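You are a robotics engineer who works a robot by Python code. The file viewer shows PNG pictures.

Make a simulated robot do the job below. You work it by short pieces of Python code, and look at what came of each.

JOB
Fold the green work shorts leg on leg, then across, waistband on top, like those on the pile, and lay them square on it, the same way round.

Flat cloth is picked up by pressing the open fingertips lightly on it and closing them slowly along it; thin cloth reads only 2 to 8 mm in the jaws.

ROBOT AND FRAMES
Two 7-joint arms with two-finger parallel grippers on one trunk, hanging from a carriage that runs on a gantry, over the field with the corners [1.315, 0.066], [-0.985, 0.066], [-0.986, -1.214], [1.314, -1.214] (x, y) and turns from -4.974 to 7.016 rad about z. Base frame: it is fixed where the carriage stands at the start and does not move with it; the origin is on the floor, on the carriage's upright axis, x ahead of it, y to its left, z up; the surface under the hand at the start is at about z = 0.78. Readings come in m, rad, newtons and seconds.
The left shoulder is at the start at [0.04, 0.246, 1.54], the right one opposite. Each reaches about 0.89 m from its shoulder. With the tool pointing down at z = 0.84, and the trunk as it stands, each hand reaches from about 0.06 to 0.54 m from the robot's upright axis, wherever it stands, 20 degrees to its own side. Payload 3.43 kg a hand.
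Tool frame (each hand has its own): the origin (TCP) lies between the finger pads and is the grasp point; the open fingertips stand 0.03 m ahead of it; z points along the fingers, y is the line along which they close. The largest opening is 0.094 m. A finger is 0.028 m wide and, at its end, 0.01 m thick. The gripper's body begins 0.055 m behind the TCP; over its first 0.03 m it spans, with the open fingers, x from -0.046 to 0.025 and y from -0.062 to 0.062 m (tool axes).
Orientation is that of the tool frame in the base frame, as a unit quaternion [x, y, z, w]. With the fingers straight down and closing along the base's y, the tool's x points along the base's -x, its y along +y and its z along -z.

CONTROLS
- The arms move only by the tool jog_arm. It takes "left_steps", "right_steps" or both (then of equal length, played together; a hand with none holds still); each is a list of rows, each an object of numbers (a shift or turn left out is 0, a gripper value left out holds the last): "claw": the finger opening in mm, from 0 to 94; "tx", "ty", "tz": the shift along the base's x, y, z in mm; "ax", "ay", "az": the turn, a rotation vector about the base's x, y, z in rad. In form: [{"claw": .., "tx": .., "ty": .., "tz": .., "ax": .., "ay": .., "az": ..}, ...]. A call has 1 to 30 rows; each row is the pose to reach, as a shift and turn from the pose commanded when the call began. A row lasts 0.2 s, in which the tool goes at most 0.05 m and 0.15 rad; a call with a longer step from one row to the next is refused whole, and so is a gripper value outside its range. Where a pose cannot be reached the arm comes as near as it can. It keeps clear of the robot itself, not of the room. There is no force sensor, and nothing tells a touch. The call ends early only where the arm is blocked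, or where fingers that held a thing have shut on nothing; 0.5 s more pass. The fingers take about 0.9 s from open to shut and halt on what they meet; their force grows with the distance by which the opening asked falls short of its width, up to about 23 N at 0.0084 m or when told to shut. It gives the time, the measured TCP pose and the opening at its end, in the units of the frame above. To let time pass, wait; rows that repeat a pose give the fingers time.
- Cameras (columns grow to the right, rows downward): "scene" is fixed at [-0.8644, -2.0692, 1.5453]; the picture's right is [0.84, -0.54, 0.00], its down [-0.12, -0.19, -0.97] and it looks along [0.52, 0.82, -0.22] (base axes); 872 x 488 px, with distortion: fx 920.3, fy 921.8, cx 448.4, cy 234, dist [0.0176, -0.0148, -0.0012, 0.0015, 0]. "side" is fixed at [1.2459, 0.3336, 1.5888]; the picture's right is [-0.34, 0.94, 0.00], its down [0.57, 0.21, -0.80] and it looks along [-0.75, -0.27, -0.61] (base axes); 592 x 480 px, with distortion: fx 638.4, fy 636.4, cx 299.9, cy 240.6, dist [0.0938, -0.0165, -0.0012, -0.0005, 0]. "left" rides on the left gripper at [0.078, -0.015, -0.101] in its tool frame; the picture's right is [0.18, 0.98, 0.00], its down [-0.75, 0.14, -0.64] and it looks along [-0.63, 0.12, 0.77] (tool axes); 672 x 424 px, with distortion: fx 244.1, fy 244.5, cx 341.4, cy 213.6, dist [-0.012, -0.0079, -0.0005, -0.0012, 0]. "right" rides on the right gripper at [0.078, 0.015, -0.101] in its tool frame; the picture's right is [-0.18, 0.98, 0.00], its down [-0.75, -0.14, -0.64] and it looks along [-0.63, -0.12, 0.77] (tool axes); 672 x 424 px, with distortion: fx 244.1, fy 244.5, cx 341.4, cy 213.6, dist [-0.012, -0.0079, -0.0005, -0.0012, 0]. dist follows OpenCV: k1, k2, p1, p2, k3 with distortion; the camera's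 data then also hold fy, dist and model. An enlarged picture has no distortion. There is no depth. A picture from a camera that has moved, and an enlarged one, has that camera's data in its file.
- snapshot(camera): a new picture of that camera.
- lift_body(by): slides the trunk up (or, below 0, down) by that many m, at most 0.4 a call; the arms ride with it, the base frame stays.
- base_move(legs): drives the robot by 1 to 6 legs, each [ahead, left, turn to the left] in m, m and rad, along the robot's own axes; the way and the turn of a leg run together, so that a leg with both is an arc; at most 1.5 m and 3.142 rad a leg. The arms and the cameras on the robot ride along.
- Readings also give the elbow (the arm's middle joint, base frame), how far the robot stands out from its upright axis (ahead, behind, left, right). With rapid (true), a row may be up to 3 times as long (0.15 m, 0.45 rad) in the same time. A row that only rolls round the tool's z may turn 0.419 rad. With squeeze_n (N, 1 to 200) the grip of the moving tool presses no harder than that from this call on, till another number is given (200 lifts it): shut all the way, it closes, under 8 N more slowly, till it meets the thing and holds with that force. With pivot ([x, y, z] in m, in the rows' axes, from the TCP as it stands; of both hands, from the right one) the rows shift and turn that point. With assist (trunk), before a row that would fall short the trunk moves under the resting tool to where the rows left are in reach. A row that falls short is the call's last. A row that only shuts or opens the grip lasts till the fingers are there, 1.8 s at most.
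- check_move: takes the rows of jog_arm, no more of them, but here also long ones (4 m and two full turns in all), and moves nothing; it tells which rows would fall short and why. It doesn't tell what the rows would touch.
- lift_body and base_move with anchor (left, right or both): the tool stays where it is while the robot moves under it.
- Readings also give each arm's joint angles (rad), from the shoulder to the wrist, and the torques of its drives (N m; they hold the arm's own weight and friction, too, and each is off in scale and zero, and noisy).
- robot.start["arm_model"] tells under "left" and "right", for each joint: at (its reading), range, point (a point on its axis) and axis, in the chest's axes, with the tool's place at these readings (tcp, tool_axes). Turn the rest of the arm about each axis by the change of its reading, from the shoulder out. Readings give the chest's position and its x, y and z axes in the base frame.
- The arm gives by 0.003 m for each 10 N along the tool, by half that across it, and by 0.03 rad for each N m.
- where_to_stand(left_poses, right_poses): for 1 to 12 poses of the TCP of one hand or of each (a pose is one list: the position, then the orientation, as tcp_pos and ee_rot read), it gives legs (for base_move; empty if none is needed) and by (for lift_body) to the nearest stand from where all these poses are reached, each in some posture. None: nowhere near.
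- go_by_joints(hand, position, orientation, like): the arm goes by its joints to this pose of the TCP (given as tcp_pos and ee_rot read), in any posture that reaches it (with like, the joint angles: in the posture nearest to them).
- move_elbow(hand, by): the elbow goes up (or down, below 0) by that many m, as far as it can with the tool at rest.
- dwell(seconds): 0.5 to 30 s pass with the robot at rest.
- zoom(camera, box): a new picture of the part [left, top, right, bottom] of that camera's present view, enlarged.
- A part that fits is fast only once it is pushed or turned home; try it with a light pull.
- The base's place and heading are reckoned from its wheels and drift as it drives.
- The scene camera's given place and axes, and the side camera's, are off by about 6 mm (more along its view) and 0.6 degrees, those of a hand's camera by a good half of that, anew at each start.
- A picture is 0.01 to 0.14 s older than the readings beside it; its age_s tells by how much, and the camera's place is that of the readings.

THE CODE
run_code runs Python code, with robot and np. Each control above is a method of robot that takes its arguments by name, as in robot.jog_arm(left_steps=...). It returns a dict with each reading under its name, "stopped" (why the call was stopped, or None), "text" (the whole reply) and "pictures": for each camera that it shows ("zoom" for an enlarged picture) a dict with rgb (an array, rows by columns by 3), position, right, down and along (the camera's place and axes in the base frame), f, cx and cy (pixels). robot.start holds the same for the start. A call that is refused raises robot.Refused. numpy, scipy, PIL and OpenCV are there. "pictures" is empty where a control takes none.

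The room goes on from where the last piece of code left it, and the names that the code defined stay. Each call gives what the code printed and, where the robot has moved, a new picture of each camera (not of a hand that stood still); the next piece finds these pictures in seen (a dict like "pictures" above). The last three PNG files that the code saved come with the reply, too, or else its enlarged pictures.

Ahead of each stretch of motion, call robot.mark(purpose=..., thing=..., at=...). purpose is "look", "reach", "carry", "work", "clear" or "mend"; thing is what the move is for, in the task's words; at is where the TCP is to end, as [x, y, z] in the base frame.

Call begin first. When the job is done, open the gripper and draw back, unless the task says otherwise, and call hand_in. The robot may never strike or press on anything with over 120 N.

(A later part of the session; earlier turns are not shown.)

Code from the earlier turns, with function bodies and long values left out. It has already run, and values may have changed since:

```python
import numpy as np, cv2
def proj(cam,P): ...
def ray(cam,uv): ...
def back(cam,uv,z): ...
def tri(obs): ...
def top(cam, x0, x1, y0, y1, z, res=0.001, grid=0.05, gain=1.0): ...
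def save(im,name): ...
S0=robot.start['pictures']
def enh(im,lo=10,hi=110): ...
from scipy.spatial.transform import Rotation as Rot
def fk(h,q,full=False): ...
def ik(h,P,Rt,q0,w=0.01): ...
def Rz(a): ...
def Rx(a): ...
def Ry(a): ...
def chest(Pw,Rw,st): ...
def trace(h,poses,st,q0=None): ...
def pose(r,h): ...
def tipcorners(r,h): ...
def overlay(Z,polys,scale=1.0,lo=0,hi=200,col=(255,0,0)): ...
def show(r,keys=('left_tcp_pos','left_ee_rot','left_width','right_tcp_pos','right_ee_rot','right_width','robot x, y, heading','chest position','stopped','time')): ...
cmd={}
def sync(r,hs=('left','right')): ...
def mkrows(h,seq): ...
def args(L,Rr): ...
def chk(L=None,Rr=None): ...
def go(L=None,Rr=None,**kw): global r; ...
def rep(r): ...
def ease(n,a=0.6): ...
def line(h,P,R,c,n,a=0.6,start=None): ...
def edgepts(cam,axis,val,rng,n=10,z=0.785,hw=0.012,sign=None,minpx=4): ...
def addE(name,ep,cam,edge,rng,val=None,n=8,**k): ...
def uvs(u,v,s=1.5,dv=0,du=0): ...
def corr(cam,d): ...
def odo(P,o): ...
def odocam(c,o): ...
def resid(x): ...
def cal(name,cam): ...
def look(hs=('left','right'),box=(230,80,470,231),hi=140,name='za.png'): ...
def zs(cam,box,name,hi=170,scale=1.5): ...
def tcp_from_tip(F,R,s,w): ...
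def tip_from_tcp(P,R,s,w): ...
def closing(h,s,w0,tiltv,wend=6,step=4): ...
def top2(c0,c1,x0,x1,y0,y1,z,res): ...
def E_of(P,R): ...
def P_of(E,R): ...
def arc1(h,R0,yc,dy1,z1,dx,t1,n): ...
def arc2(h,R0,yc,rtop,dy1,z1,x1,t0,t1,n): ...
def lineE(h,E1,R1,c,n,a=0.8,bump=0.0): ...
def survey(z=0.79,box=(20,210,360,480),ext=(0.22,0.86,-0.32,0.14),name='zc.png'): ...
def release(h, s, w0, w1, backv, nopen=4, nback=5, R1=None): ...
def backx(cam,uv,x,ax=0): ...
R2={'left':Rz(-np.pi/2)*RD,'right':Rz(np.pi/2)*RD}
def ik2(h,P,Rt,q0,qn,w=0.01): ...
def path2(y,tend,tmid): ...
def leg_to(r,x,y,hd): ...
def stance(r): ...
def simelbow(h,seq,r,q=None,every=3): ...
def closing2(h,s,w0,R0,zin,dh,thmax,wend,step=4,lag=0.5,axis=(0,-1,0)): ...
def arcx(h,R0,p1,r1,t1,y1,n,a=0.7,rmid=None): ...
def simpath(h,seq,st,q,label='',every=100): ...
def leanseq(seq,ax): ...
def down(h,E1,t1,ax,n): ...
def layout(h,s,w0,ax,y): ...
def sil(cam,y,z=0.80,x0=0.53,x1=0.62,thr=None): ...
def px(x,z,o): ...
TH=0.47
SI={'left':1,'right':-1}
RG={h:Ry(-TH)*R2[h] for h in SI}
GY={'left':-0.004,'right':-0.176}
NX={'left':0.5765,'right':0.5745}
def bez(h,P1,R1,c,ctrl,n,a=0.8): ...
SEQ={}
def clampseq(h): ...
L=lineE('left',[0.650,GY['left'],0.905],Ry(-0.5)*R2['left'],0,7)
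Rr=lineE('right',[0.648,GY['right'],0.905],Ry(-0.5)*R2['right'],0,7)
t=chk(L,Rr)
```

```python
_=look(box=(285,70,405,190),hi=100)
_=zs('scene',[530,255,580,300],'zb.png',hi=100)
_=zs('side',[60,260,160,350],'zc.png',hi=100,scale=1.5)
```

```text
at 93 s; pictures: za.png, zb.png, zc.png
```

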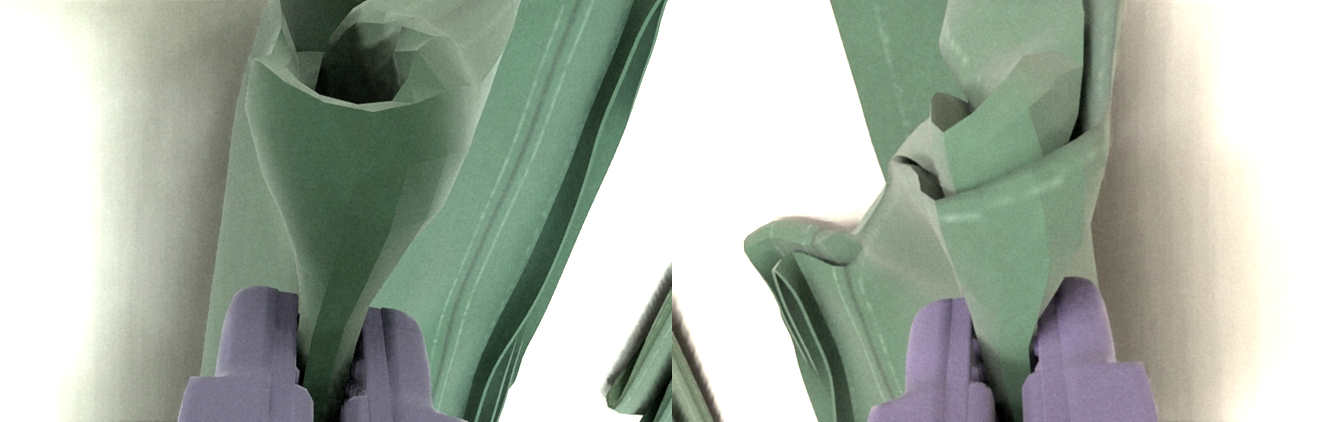

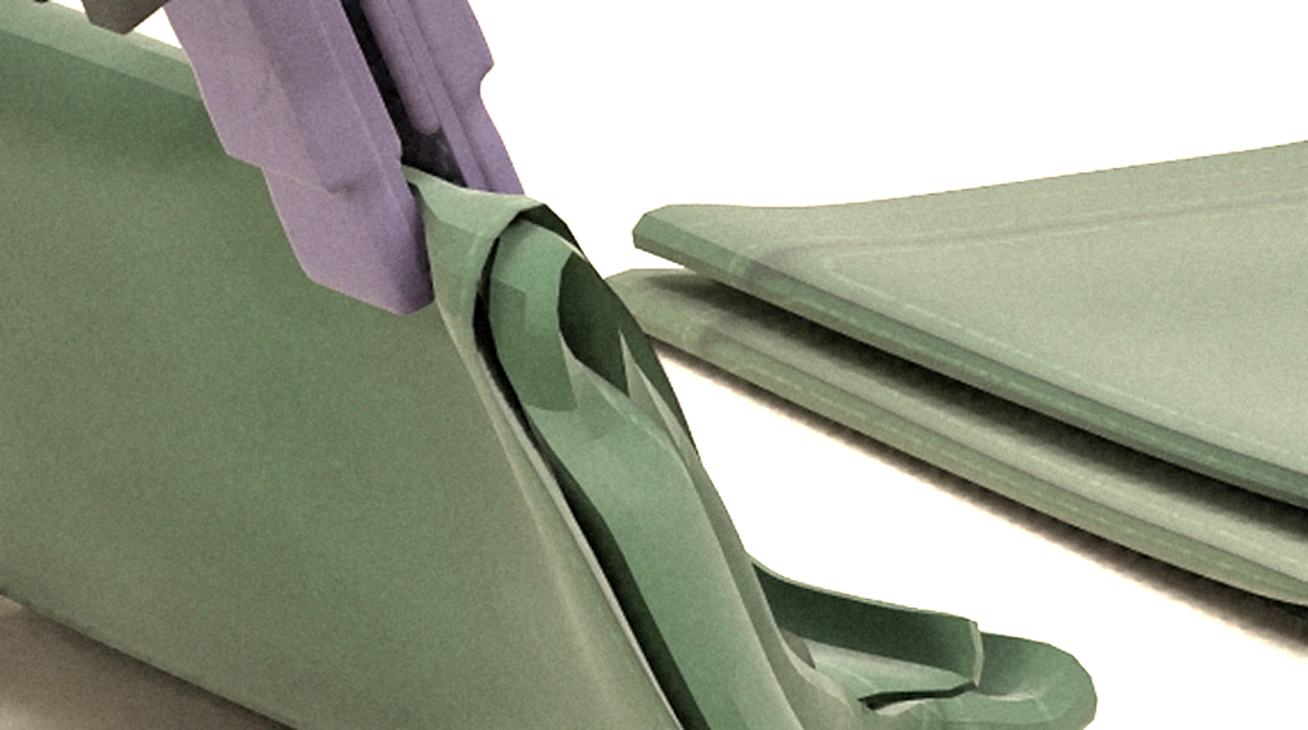

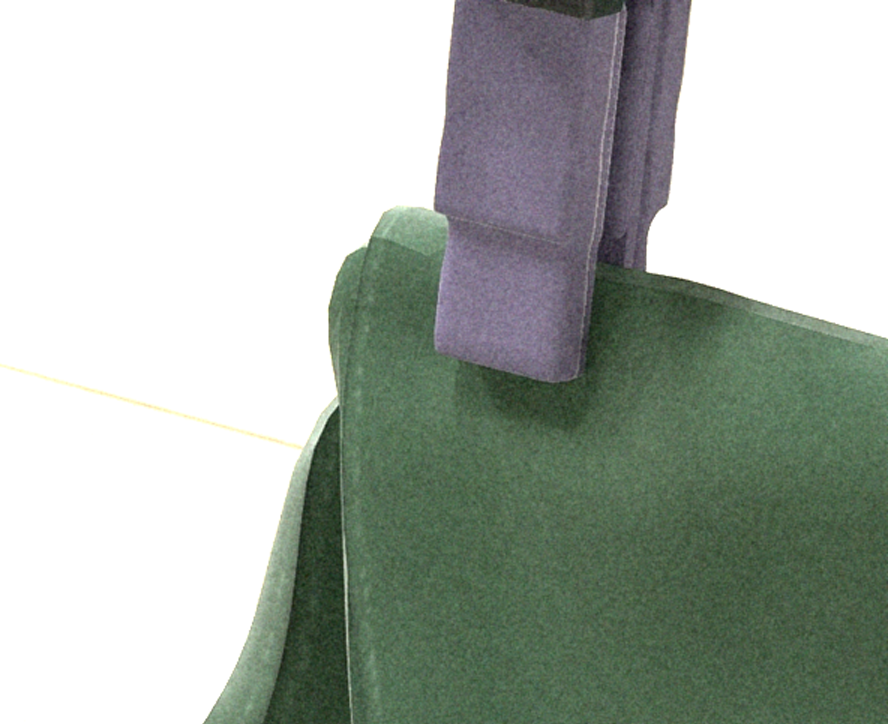

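```python
def toE(h,E1,R1,ctrl,n,a=0.8,c=0):
    P0,R0,_=cmd[h]; E0=E_of(P0,R0); rv=(R1*R0.inv()).as_rotvec(); seq=[]
    for s in ease(n,a):
        R=Rot.from_rotvec(rv*s)*R0; E=(1-s)**2*E0+2*s*(1-s)*np.array(ctrl)+s*s*np.array(E1)
        seq.append((P_of(E,R),R,c))
    return seq
L=toE('left',[0.736,GY['left'],1.078],Ry(-0.3)*R2['left'],[0.732,GY['left'],0.99],11,1.0)
Rr=toE('right',[0.734,GY['right'],1.078],Ry(-0.3)*R2['right'],[0.730,GY['right'],0.99],11,1.0)
t=chk(L,Rr)
if 'every row' in t:
    r24=go(L,Rr)
    K24=look(box=(170,0,520,221),hi=120)
    Z24=zs('scene',[460,180,700,330],'zb.png',hi=140)
    Zs24=zs('side',[0,200,280,480],'zc.png',hi=130,scale=1.5)
```

```text
every row is in reach
t 95.5 stopped None chest [ 0.2481 -0.0831  1.5102]
left [ 0.7267 -0.0047  1.1068] err mm [-0.4 -0.7  0.1] rot err [ 0.003 -0.004  0.   ] w 8.1
   q [ 0.25  0.14 -0.7   1.82  0.55 -1.71 -1.41] tau [19.83 -3.23  1.75  4.71 -0.22  0.45 -0.05]
right [ 0.7248 -0.176   1.1061] err mm [-0.3  0.  -0.6] rot err [0.005 0.002 0.005] w 8.4
   q [ 0.12  0.03 -0.38  1.87 -0.24 -1.7  -0.96] tau [13.07 -2.14  1.23  8.36  0.29 -0.09  0.18]
["left joints allow a turn about the tool's z of: [2.618, -1.047]", "right joints allow a turn about the tool's z of: [4.887, -2.443]"]
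at 97 s; pictures: scene, right, left, side, za.png, zb.png, zc.png
```

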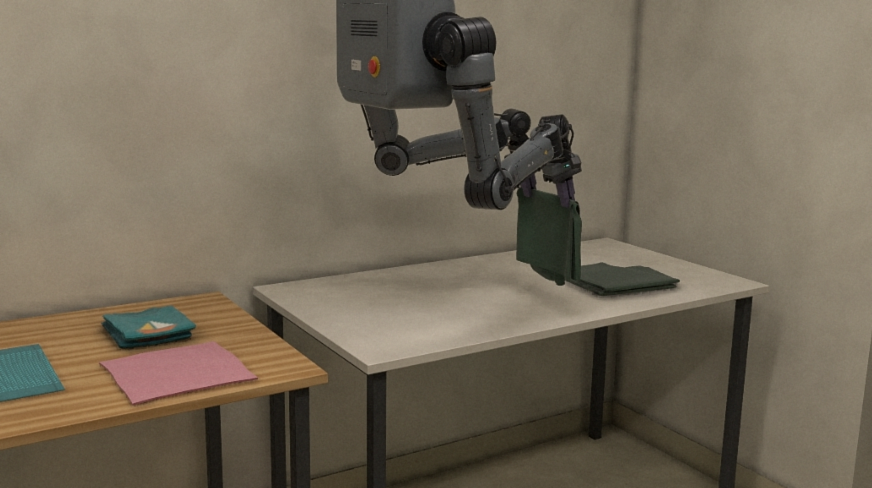

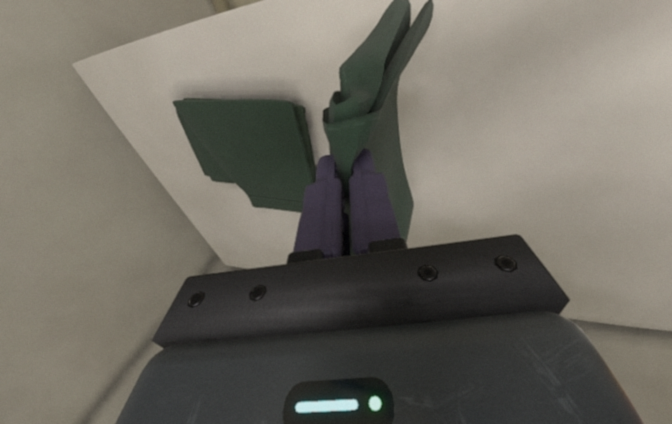

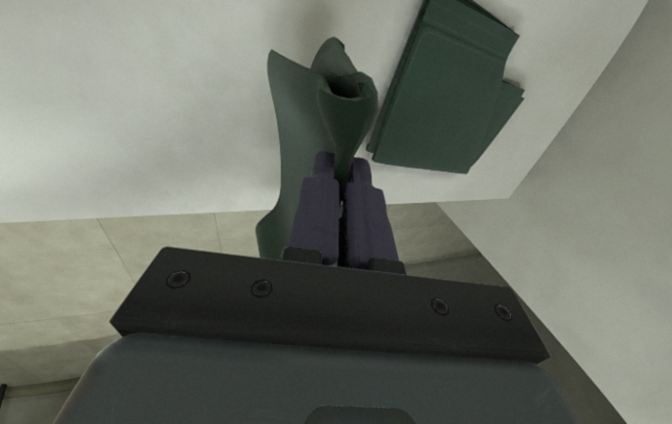

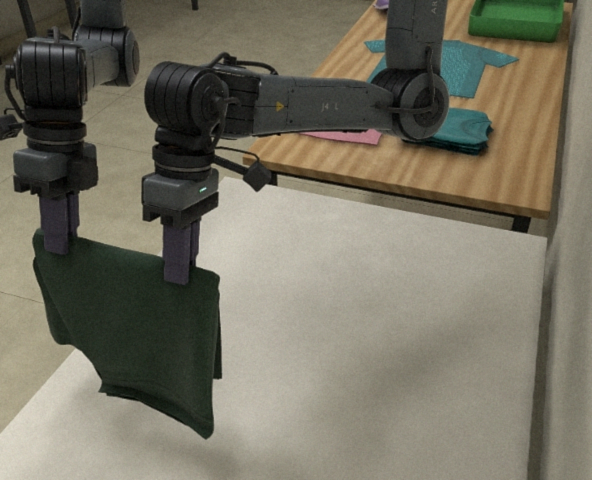

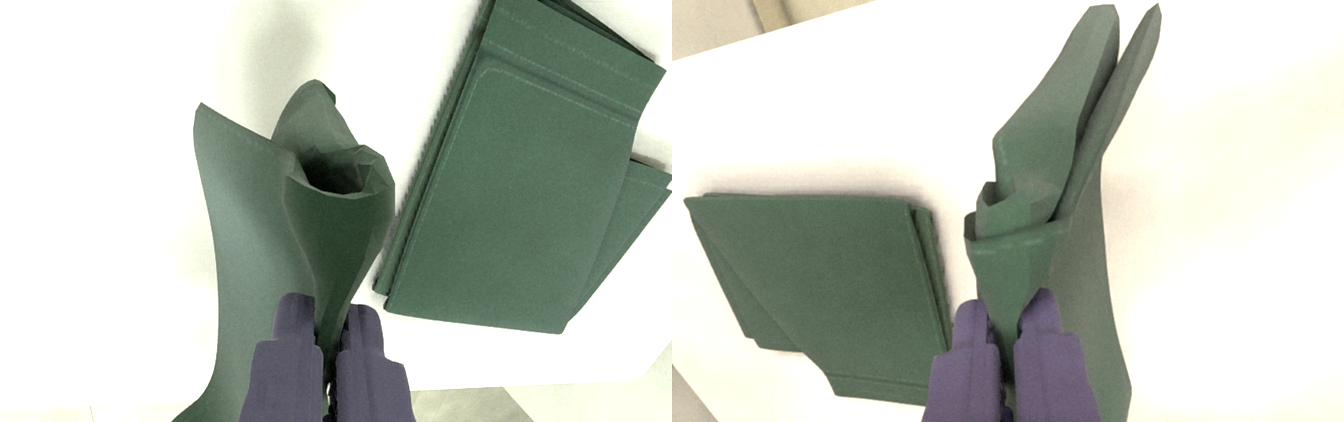

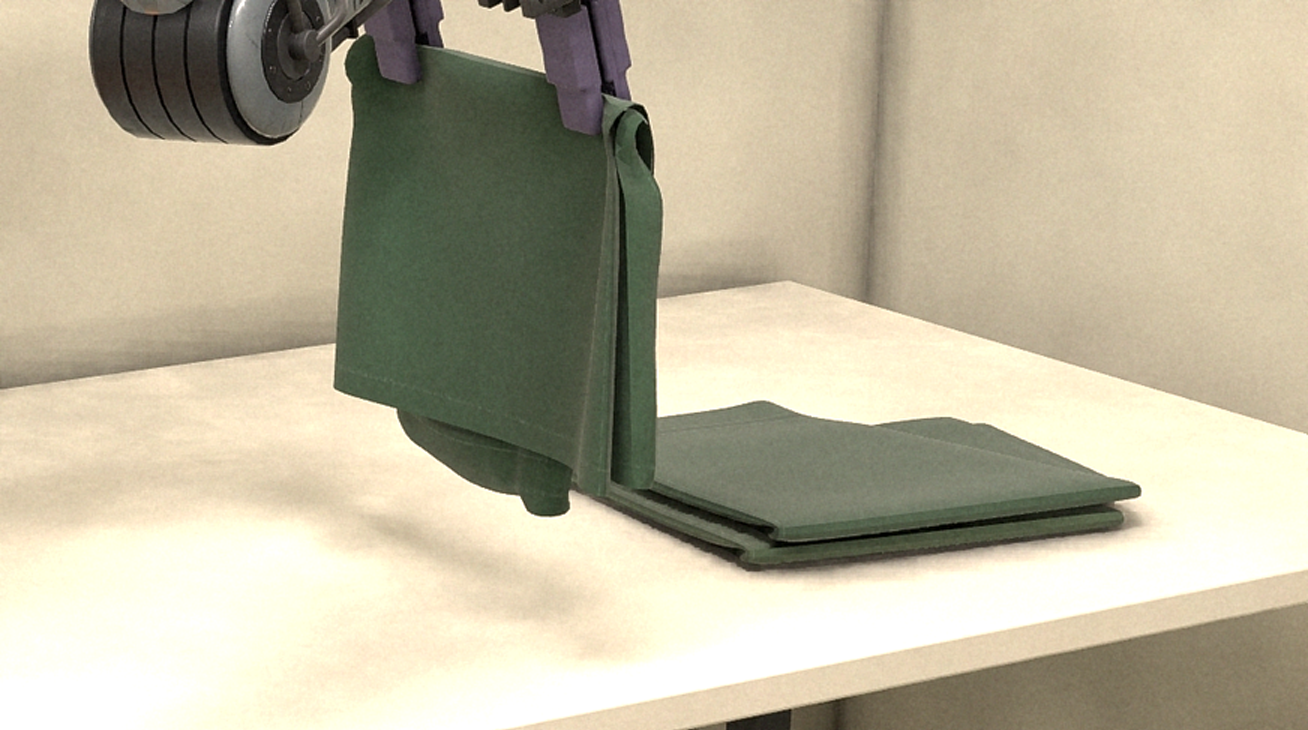

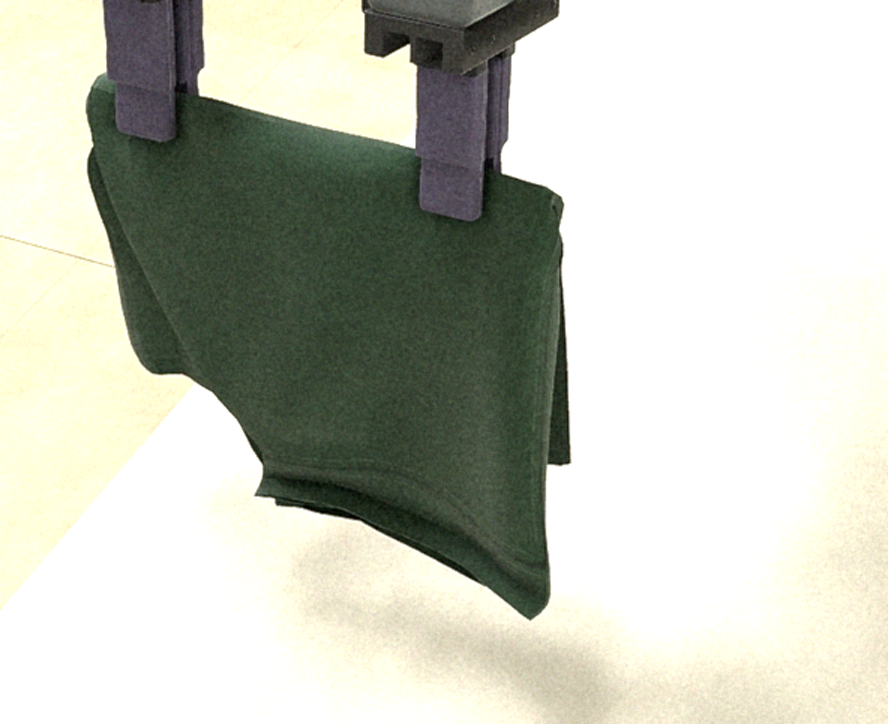

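```python
cs=cal('scene',Z24); ci=cal('side',Zs24); cl=cal('left',K24['left']); cr=cal('right',K24['right'])
for k,o in {'inner hem (outer leg)':[(cs,uvs(334,387)),(ci,uvs(570,463)),(cl,(201,103))],
 'outer hem (outer leg)':[(cs,uvs(606,494)),(cr,(1159-672,4))],
 'outer hem (inner leg)':[(cs,uvs(636,487)),(cr,(1102-672,6))],
 'waist mid corner':[(ci,uvs(532,617)),(cl,(322,84))],
 'waist outer corner':[(cs,uvs(555,512)),(ci,uvs(277,503))],
 'pile fold/mid':[(cl,(385,308)),(cr,(908-672,199)),(cs,uvs(777,530))],
 'pile fold/outer':[(cl,(562,333)),(cr,(685-672,198)),(cs,uvs(1140,488))],
 'pile waist/outer':[(cl,(666,70)),(cr,(836-672,395)),(cs,uvs(768,402))]}.items():
    P,e=tri(o); print(k,np.round(P,4),np.round(e,4))
S24=dict(seen)
PL24=robot.zoom(camera='left',box=[340,0,560,190])['pictures']['zoom']
a=top(cal('left',PL24),0.87,1.30,-0.22,0.18,0.803,0.0007,gain=1.8); b=top(cr,0.87,1.30,-0.22,0.18,0.803,0.0007,gain=1.8)
save(np.hstack([a,b]),'za.png')
```

```text
inner hem (outer leg) [0.7133 0.0267 0.882 ] [0.0046 0.0022 0.0031]
outer hem (outer leg) [ 0.6959 -0.2429  0.8845] [0.0014 0.0014]
outer hem (inner leg) [ 0.7204 -0.245   0.886 ] [0.0053 0.0053]
waist mid corner [0.7944 0.0414 0.8567] [0.0026 0.0026]
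waist outer corner [ 0.7573 -0.1354  0.8376] [0.007 0.007]
pile fold/mid [ 0.9151 -0.1435  0.8063] [0.0019 0.0029 0.0019]
pile fold/outer [ 1.1864 -0.1734  0.8042] [0.0019 0.002  0.0002]
pile waist/outer [1.124  0.1007 0.8048] [0.0011 0.0007 0.0009]
at 98 s; pictures: za.png
```

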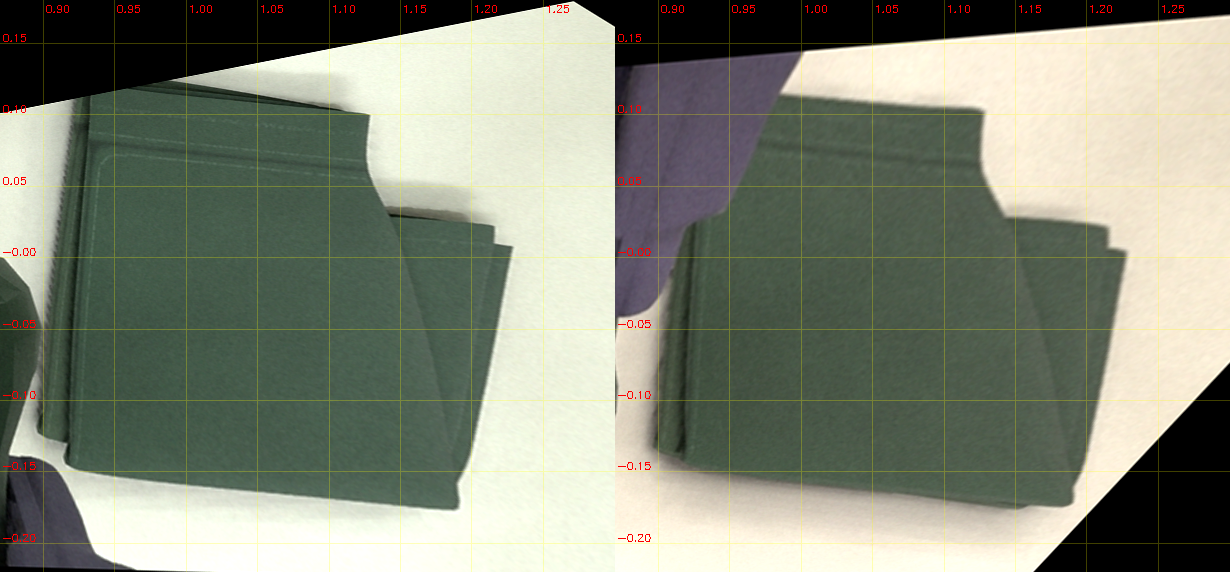

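```python
YAW=np.radians(-5.3); O=np.array([0.917,-0.148,0.804]); U=np.array([np.cos(YAW),np.sin(YAW),0]); V=np.array([-np.sin(YAW),np.cos(YAW),0]); ZZ=np.array([0,0,1.])
def W(u,v,z): return O+u*U+v*V+z*ZZ
RP=Rz(np.pi/2+YAW); UG={'left':0.053,'right':0.2245}
from scipy.interpolate import CubicSpline
def laypath(h,E0,R0,n=22):
    pts=[E0]+[W(UG[h],v,z) for v,z in ((0.322,0.205),(0.29,0.184),(0.245,0.177),(0.195,0.164),(0.15,0.135),(0.11,0.097),(0.076,0.055),(0.052,0.032))]
    pts=np.array(pts); s=np.r_[0,np.cumsum(np.linalg.norm(np.diff(pts,axis=0),axis=1))]; cs_=CubicSpline(s/s[-1],pts,bc_type='natural')
    R1=RP*Ry(-0.85)*R2[h]; rv=(R1*R0.inv()).as_rotvec(); seq=[]
    for t in ease(n,0.5):
        R=Rot.from_rotvec(rv*t**1.2)*R0; seq.append((P_of(cs_(t),R),R,0))
    return seq
B=W(0.131,-0.157,0); stp=(B[0],B[1],0.009+np.pi/2+YAW,1.51); print(stp)
for h in SI:
    seq=laypath(h,W(UG[h],0.33,0.274),RP*Ry(-0.3)*R2[h])
    seq.append((seq[-1][0]-0.08*V,seq[-1][1],0))
    q=np.array(r24[h+'_joint angles']); xm=0
    for P,R,_ in seq:
        p,r_=chest(P,R,stp); q,e,er=ik(h,p,r_,q,0.01); xm=max(xm,abs(fk(h,q,True)[2][3][1]))
    print(h,np.round(q,2),round(e,4),'elbow out',round(xm,3))
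lg=leg_to(r24,*stp[:3]); print(lg)
r25=r=robot.base_move(legs=[lg]); sync(r); rep(r); print(r['robot x, y, heading'],r['stands out'])
Z25=zs('scene',[520,160,760,320],'zb.png',hi=140)
K25=look(box=(0,0,672,300),hi=120)
```

```text
(np.float64(1.0329377532330701), np.float64(-0.3164293245704789), np.float64(1.487293876439197), 1.51)
left [-0.35  0.28 -1.45  1.29  1.25 -0.27 -0.99] 0.0001 elbow out 0.355
right [-0.17  0.32 -1.78  1.25  1.42 -0.51 -0.84] 0.0005 elbow out 0.426
[0.45551064229470767, -0.774912343791313, 1.478293876439197]
t 102.5 stopped None chest [ 1.0164 -0.3102  1.5102]
left [0.983  0.1738 1.106 ] err mm [0. 0. 0.] rot err [0. 0. 0.] w 7.6
   q [ 0.24  0.14 -0.69  1.82  0.55 -1.71 -1.42] tau [19.62 -3.3   1.56  5.08 -0.08  0.42  0.05]
right [1.1538 0.1554 1.106 ] err mm [0. 0. 0.] rot err [0. 0. 0.] w 8.1
   q [ 0.12  0.03 -0.38  1.87 -0.24 -1.7  -0.95] tau [13.02 -2.3   1.4   8.22  0.22  0.02  0.11]
['cut short: leg 1']
[1.0195, -0.3066, 1.485] [0.51, 0.09, 0.34, 0.31]
at 103 s; pictures: scene, right, left, side, zb.png, za.png
```

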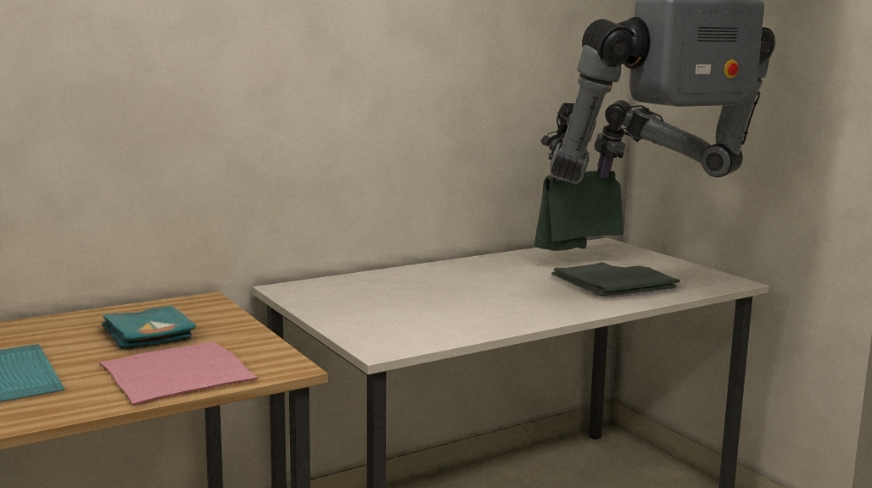

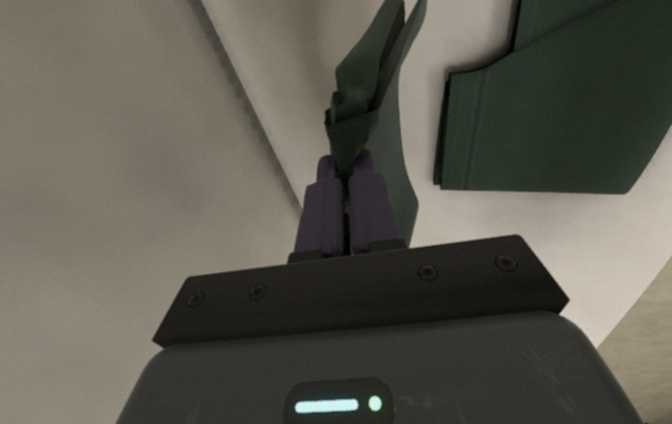

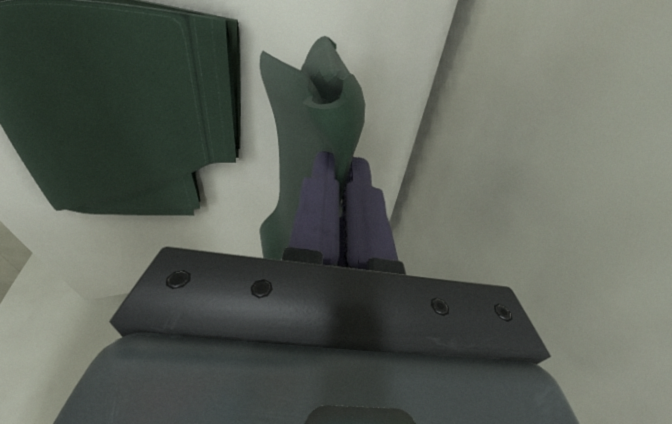

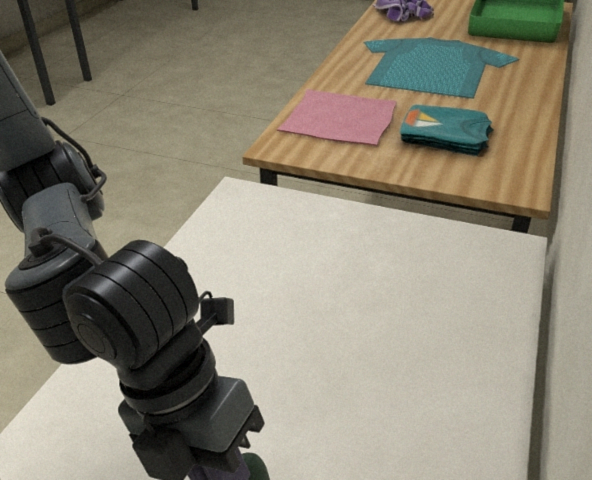

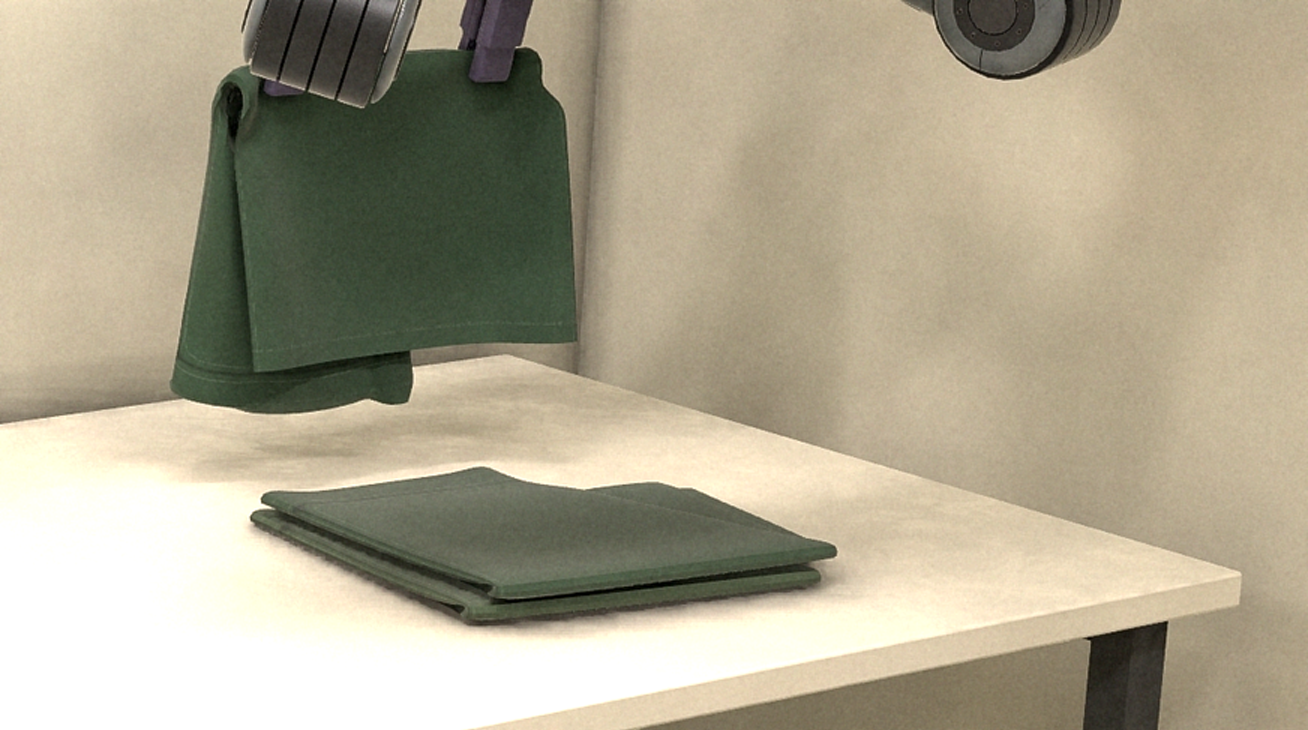

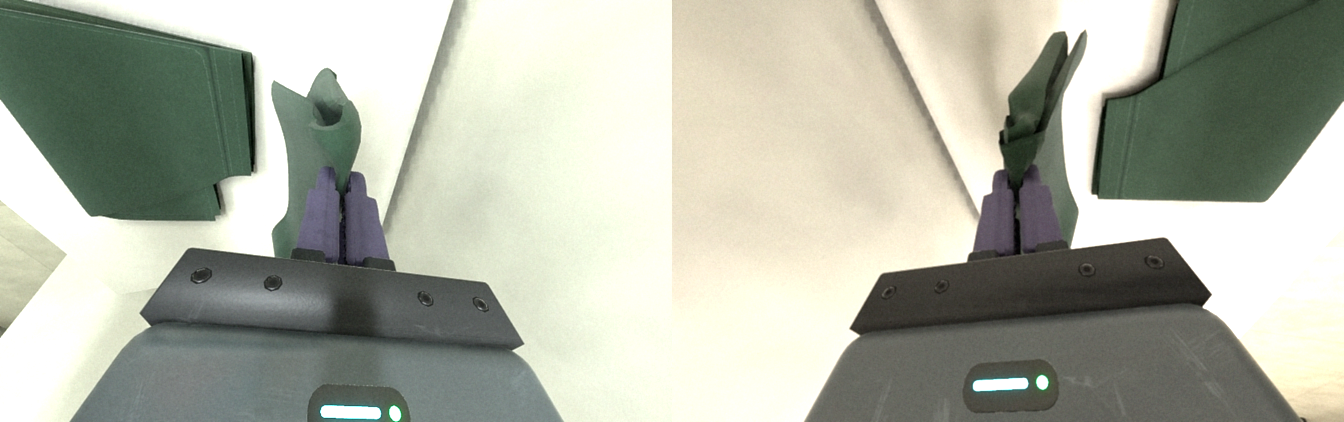

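```python
S25=dict(seen)
def mark_top(im,pts,x0,y1,res,col=(255,0,255)):
    p=np.array([[(q[0]-x0)/res,(y1-q[1])/res] for q in pts]); cv2.polylines(im,[np.round(p).astype(np.int32)],True,col,1); return im
PILEO=[(0.917,-0.149),(1.190,-0.176),(1.229,0.008),(1.216,0.022),(1.142,0.028),(1.126,0.06),(1.127,0.100),(0.932,0.121)]
a=mark_top(top(cal('left',S25['left']),0.87,1.30,-0.22,0.18,0.803,0.0007,gain=1.8),PILEO,0.87,0.18,0.0007); b=mark_top(top(cal('right',S25['right']),0.87,1.30,-0.22,0.18,0.803,0.0007,gain=1.8),PILEO,0.87,0.18,0.0007)
save(np.hstack([a,b]),'za.png')
for h in SI:
    E=E_of(*cmd[h][:2]); print(h,'u,v',np.round([(E-O)@U,(E-O)@V,E[2]-O[2]],4))
L=laypath('left',E_of(*cmd['left'][:2]),cmd['left'][1]); Rr=laypath('right',E_of(*cmd['right'][:2]),cmd['right'][1])
print(np.round([[(E_of(p,R)-O)@V,E_of(p,R)[2]-O[2]] for p,R,_ in L],3).tolist())
t=chk(L,Rr)
```

```text
left u,v [0.036  0.3354 0.2734]
right u,v [0.2076 0.3328 0.2733]
[[0.336, 0.262], [0.335, 0.249], [0.334, 0.235], [0.33, 0.219], [0.322, 0.205], [0.307, 0.192], [0.288, 0.183], [0.267, 0.179], [0.244, 0.177], [0.222, 0.173], [0.2, 0.166], [0.18, 0.156], [0.161, 0.143], [0.143, 0.13], [0.127, 0.115], [0.113, 0.1], [0.101, 0.085], [0.089, 0.071], [0.079, 0.058], [0.069, 0.048], [0.06, 0.039], [0.052, 0.032]]
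every row is in reach
at 103 s; pictures: scene, side, za.png
```

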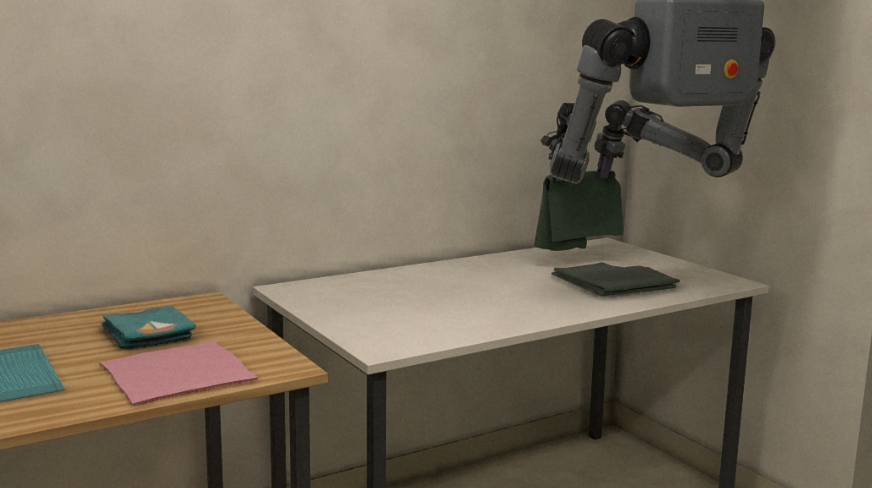

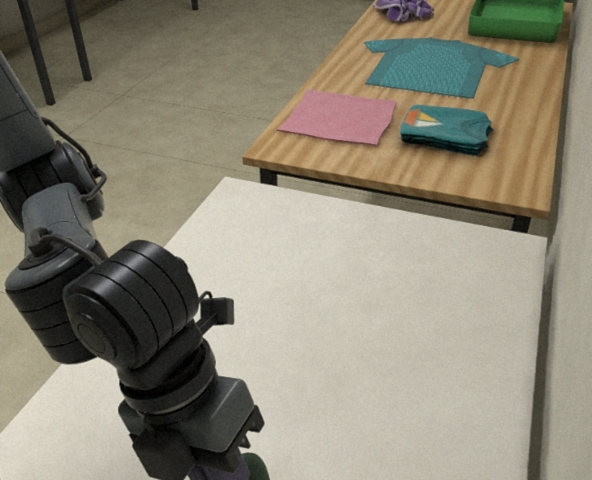

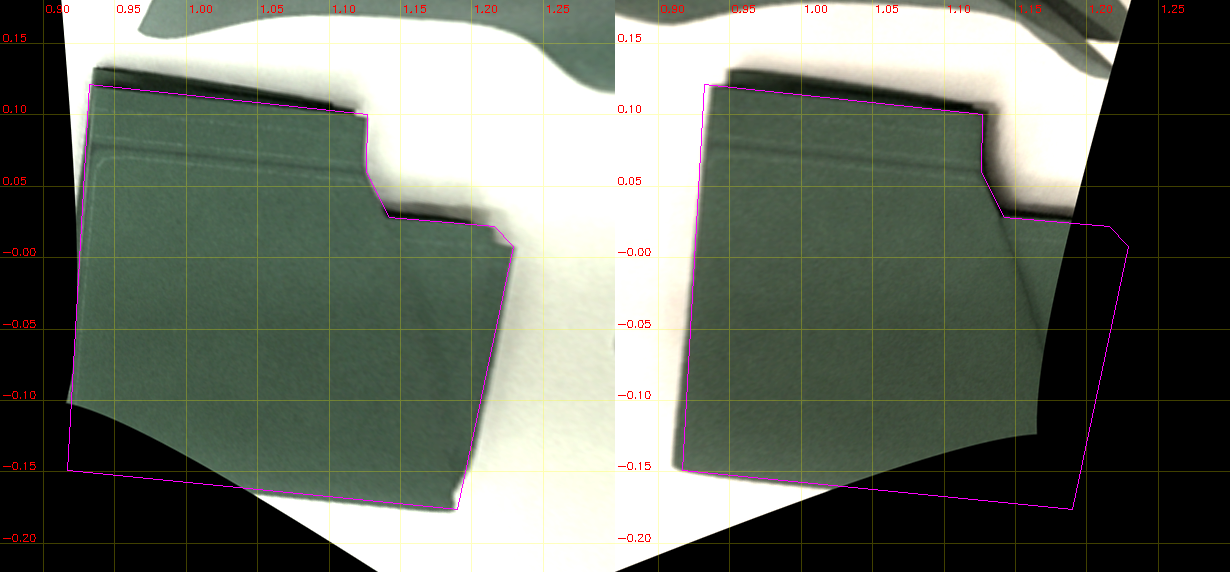

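```python
UG={'left':0.0515,'right':0.223}
def layfun(h,E0,R0):
    pts=np.array([E0]+[W(UG[h],v,z) for v,z in ((0.322,0.205),(0.29,0.184),(0.245,0.177),(0.195,0.164),(0.15,0.135),(0.11,0.097),(0.076,0.055),(0.052,0.032))])
    s=np.r_[0,np.cumsum(np.linalg.norm(np.diff(pts,axis=0),axis=1))]; cs_=CubicSpline(s/s[-1],pts,bc_type='natural')
    R1=RP*Ry(-0.85)*R2[h]; rv=(R1*R0.inv()).as_rotvec()
    def f(t):
        R=Rot.from_rotvec(rv*t**1.2)*R0; return (P_of(cs_(t),R),R,0)
    return f
LF={h:layfun(h,E_of(*cmd[h][:2]),cmd[h][1]) for h in SI}
TM=0.66
r26=go([LF['left'](TM*s) for s in ease(15,0.6)],[LF['right'](TM*s) for s in ease(15,0.6)])
Z26=zs('scene',[530,200,700,310],'zb.png',hi=120)
K26=look(box=(130,0,600,296),hi=110)
```

```text
t 106.2 stopped None chest [ 1.0167 -0.3098  1.5099]
left [ 0.9805 -0.0252  0.9601] err mm [0.4 0.2 0.4] rot err [-0.001 -0.    -0.003] w 7.6
   q [ 0.04  0.42 -1.46  1.82  1.2  -0.98 -1.25] tau [ 5.69 -0.8   0.63  4.52  0.31  0.55  0.04]
right [ 1.1512 -0.0407  0.9598] err mm [0.3 0.6 0.2] rot err [-0.003  0.003  0.   ] w 8.1
   q [ 0.54  0.57 -2.05  1.9   1.16 -1.2  -0.7 ] tau [8.35 1.83 3.6  5.52 0.76 0.09 0.13]
["left joints allow a turn about the tool's z of: [5.236, -3.84]", "right joints allow a turn about the tool's z of: [4.887, -5.236]"]
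at 107 s; pictures: scene, right, left, side, zb.png, za.png
```

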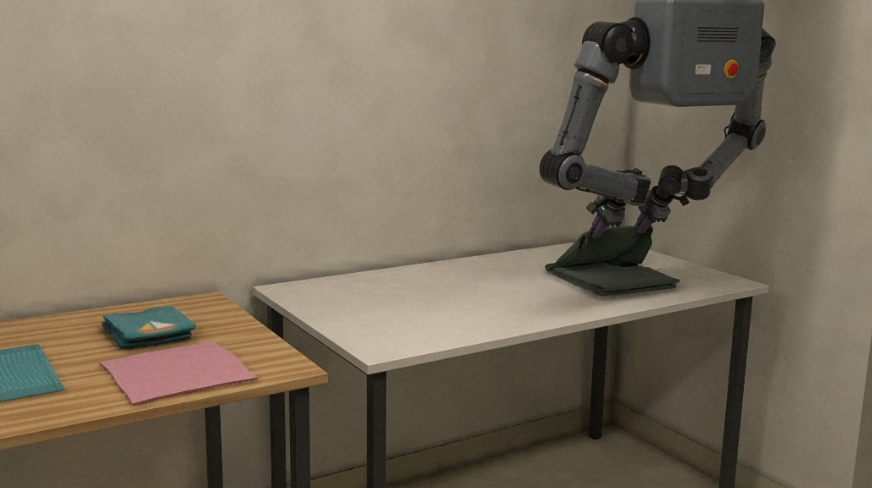

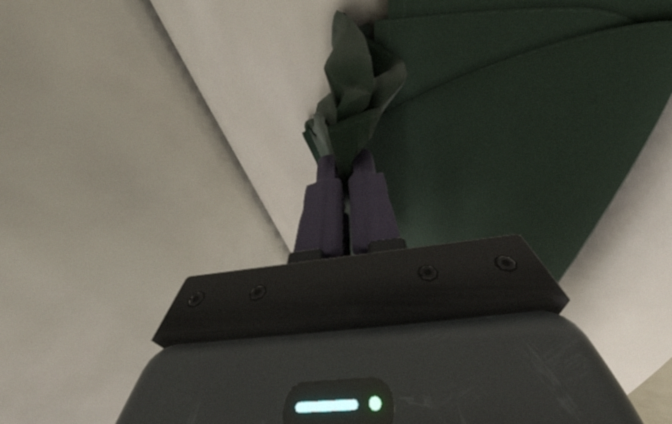

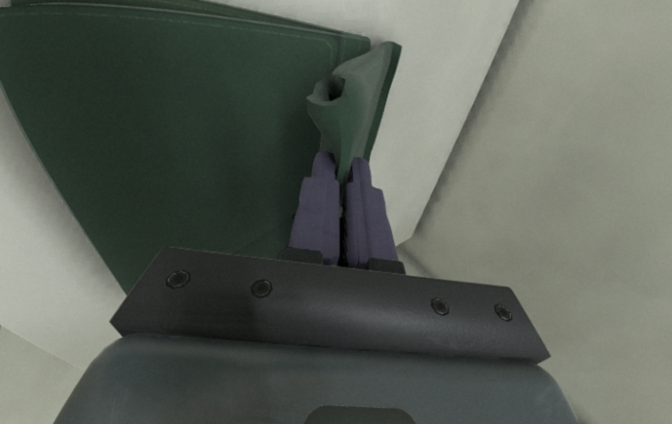

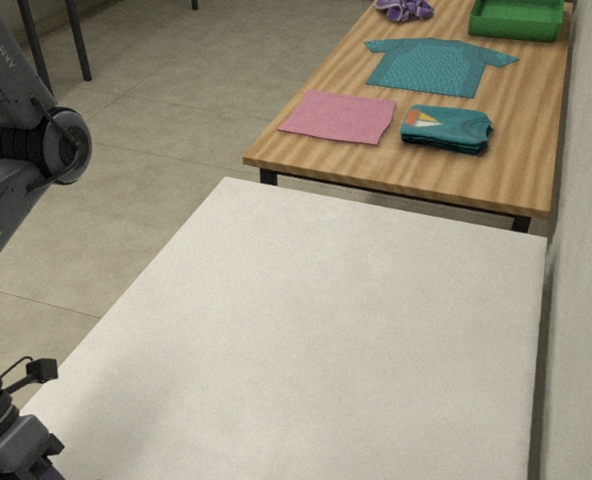

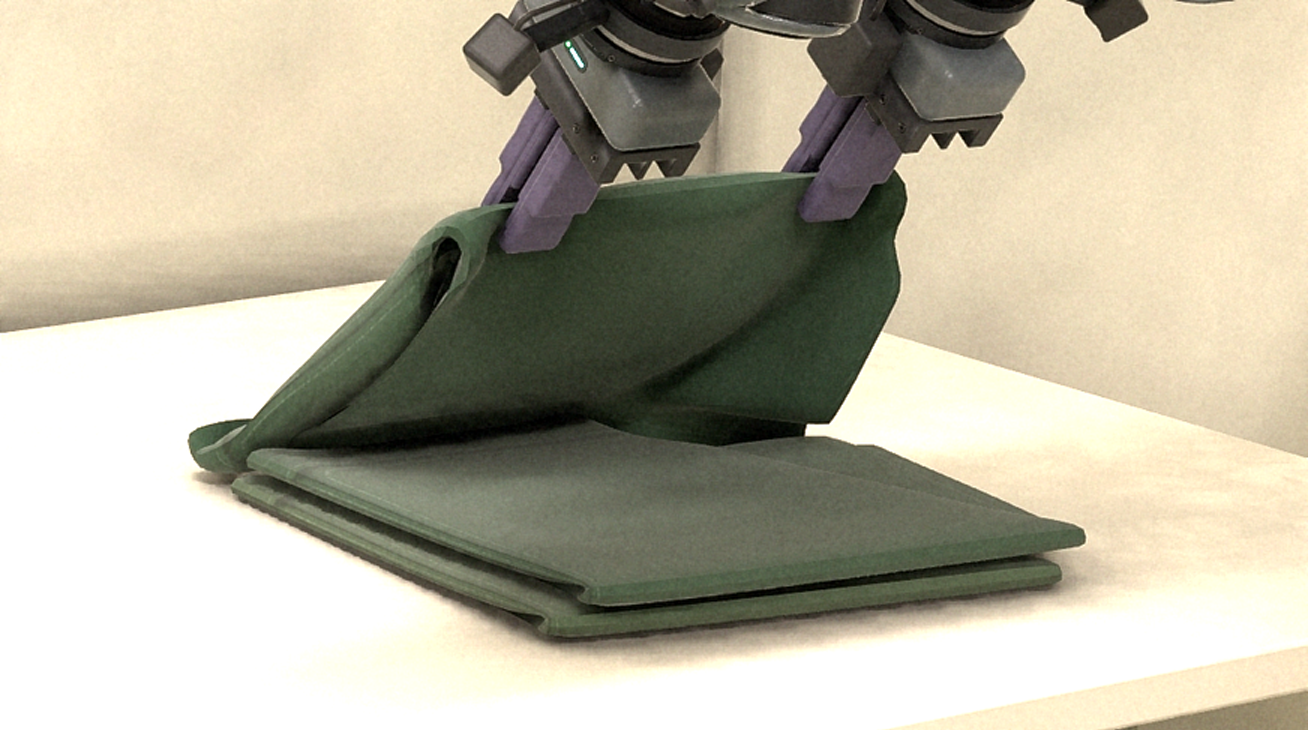

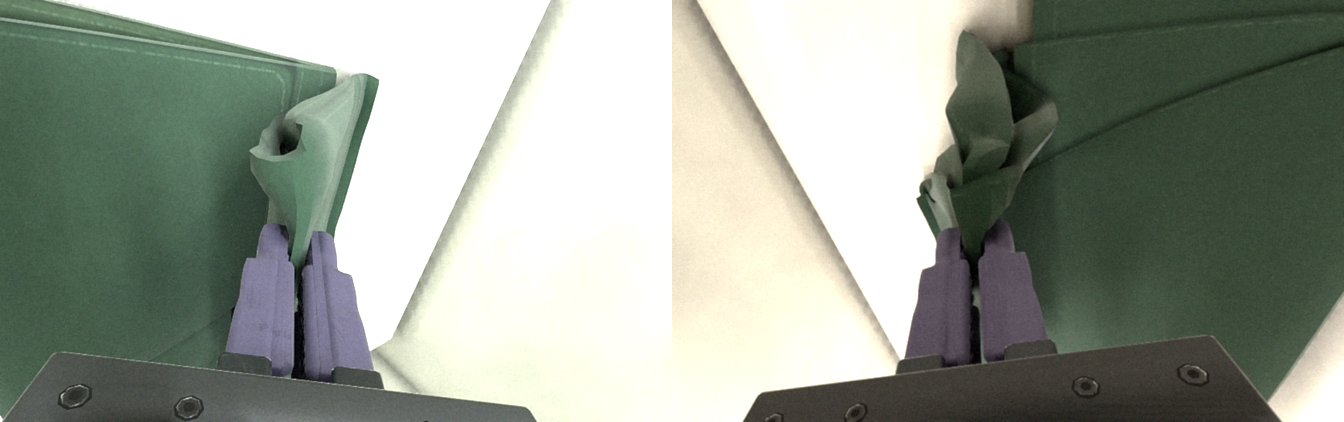

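```python
R26=robot.zoom(camera='right',box=[270,0,480,170])['pictures']['zoom']
save(cv2.resize(enh(R26['rgb'],0,80),None,fx=2,fy=2,interpolation=cv2.INTER_CUBIC),'za.png')
Z26b=zs('scene',[595,222,675,275],'zb.png',hi=70)
cs=cal('scene',Z26); cr=cal('right',K26['right'])
def uvz(P): return np.round([(P-O)@U,(P-O)@V,P[2]-O[2]],3)
for k,o in {'A':[(cs,uvs(833,422)),(cr,(1055-672,110))],'B':[(cs,uvs(833,422)),(cr,(965-672,32))],'C':[(cs,uvs(804,437)),(cr,(965-672,32))],'D':[(cs,uvs(900,290)),(cr,(1055-672,110))]}.items():
    P,e=tri(o); print(k,uvz(P),np.round(e,4))
print('E',uvz(E_of(*cmd['right'][:2])), 'cam',uvz(cr['position']))
```

```text
A [0.252 0.16  0.016] [0.0016 0.0016]
B [ 0.3    0.226 -0.002] [0.0067 0.0067]
C [ 0.298  0.239 -0.014] [0.003 0.003]
D [0.265 0.13  0.085] [0.0013 0.0013]
E [0.223 0.146 0.131] cam [0.298 0.061 0.229]
at 107 s; pictures: za.png, zb.png
```

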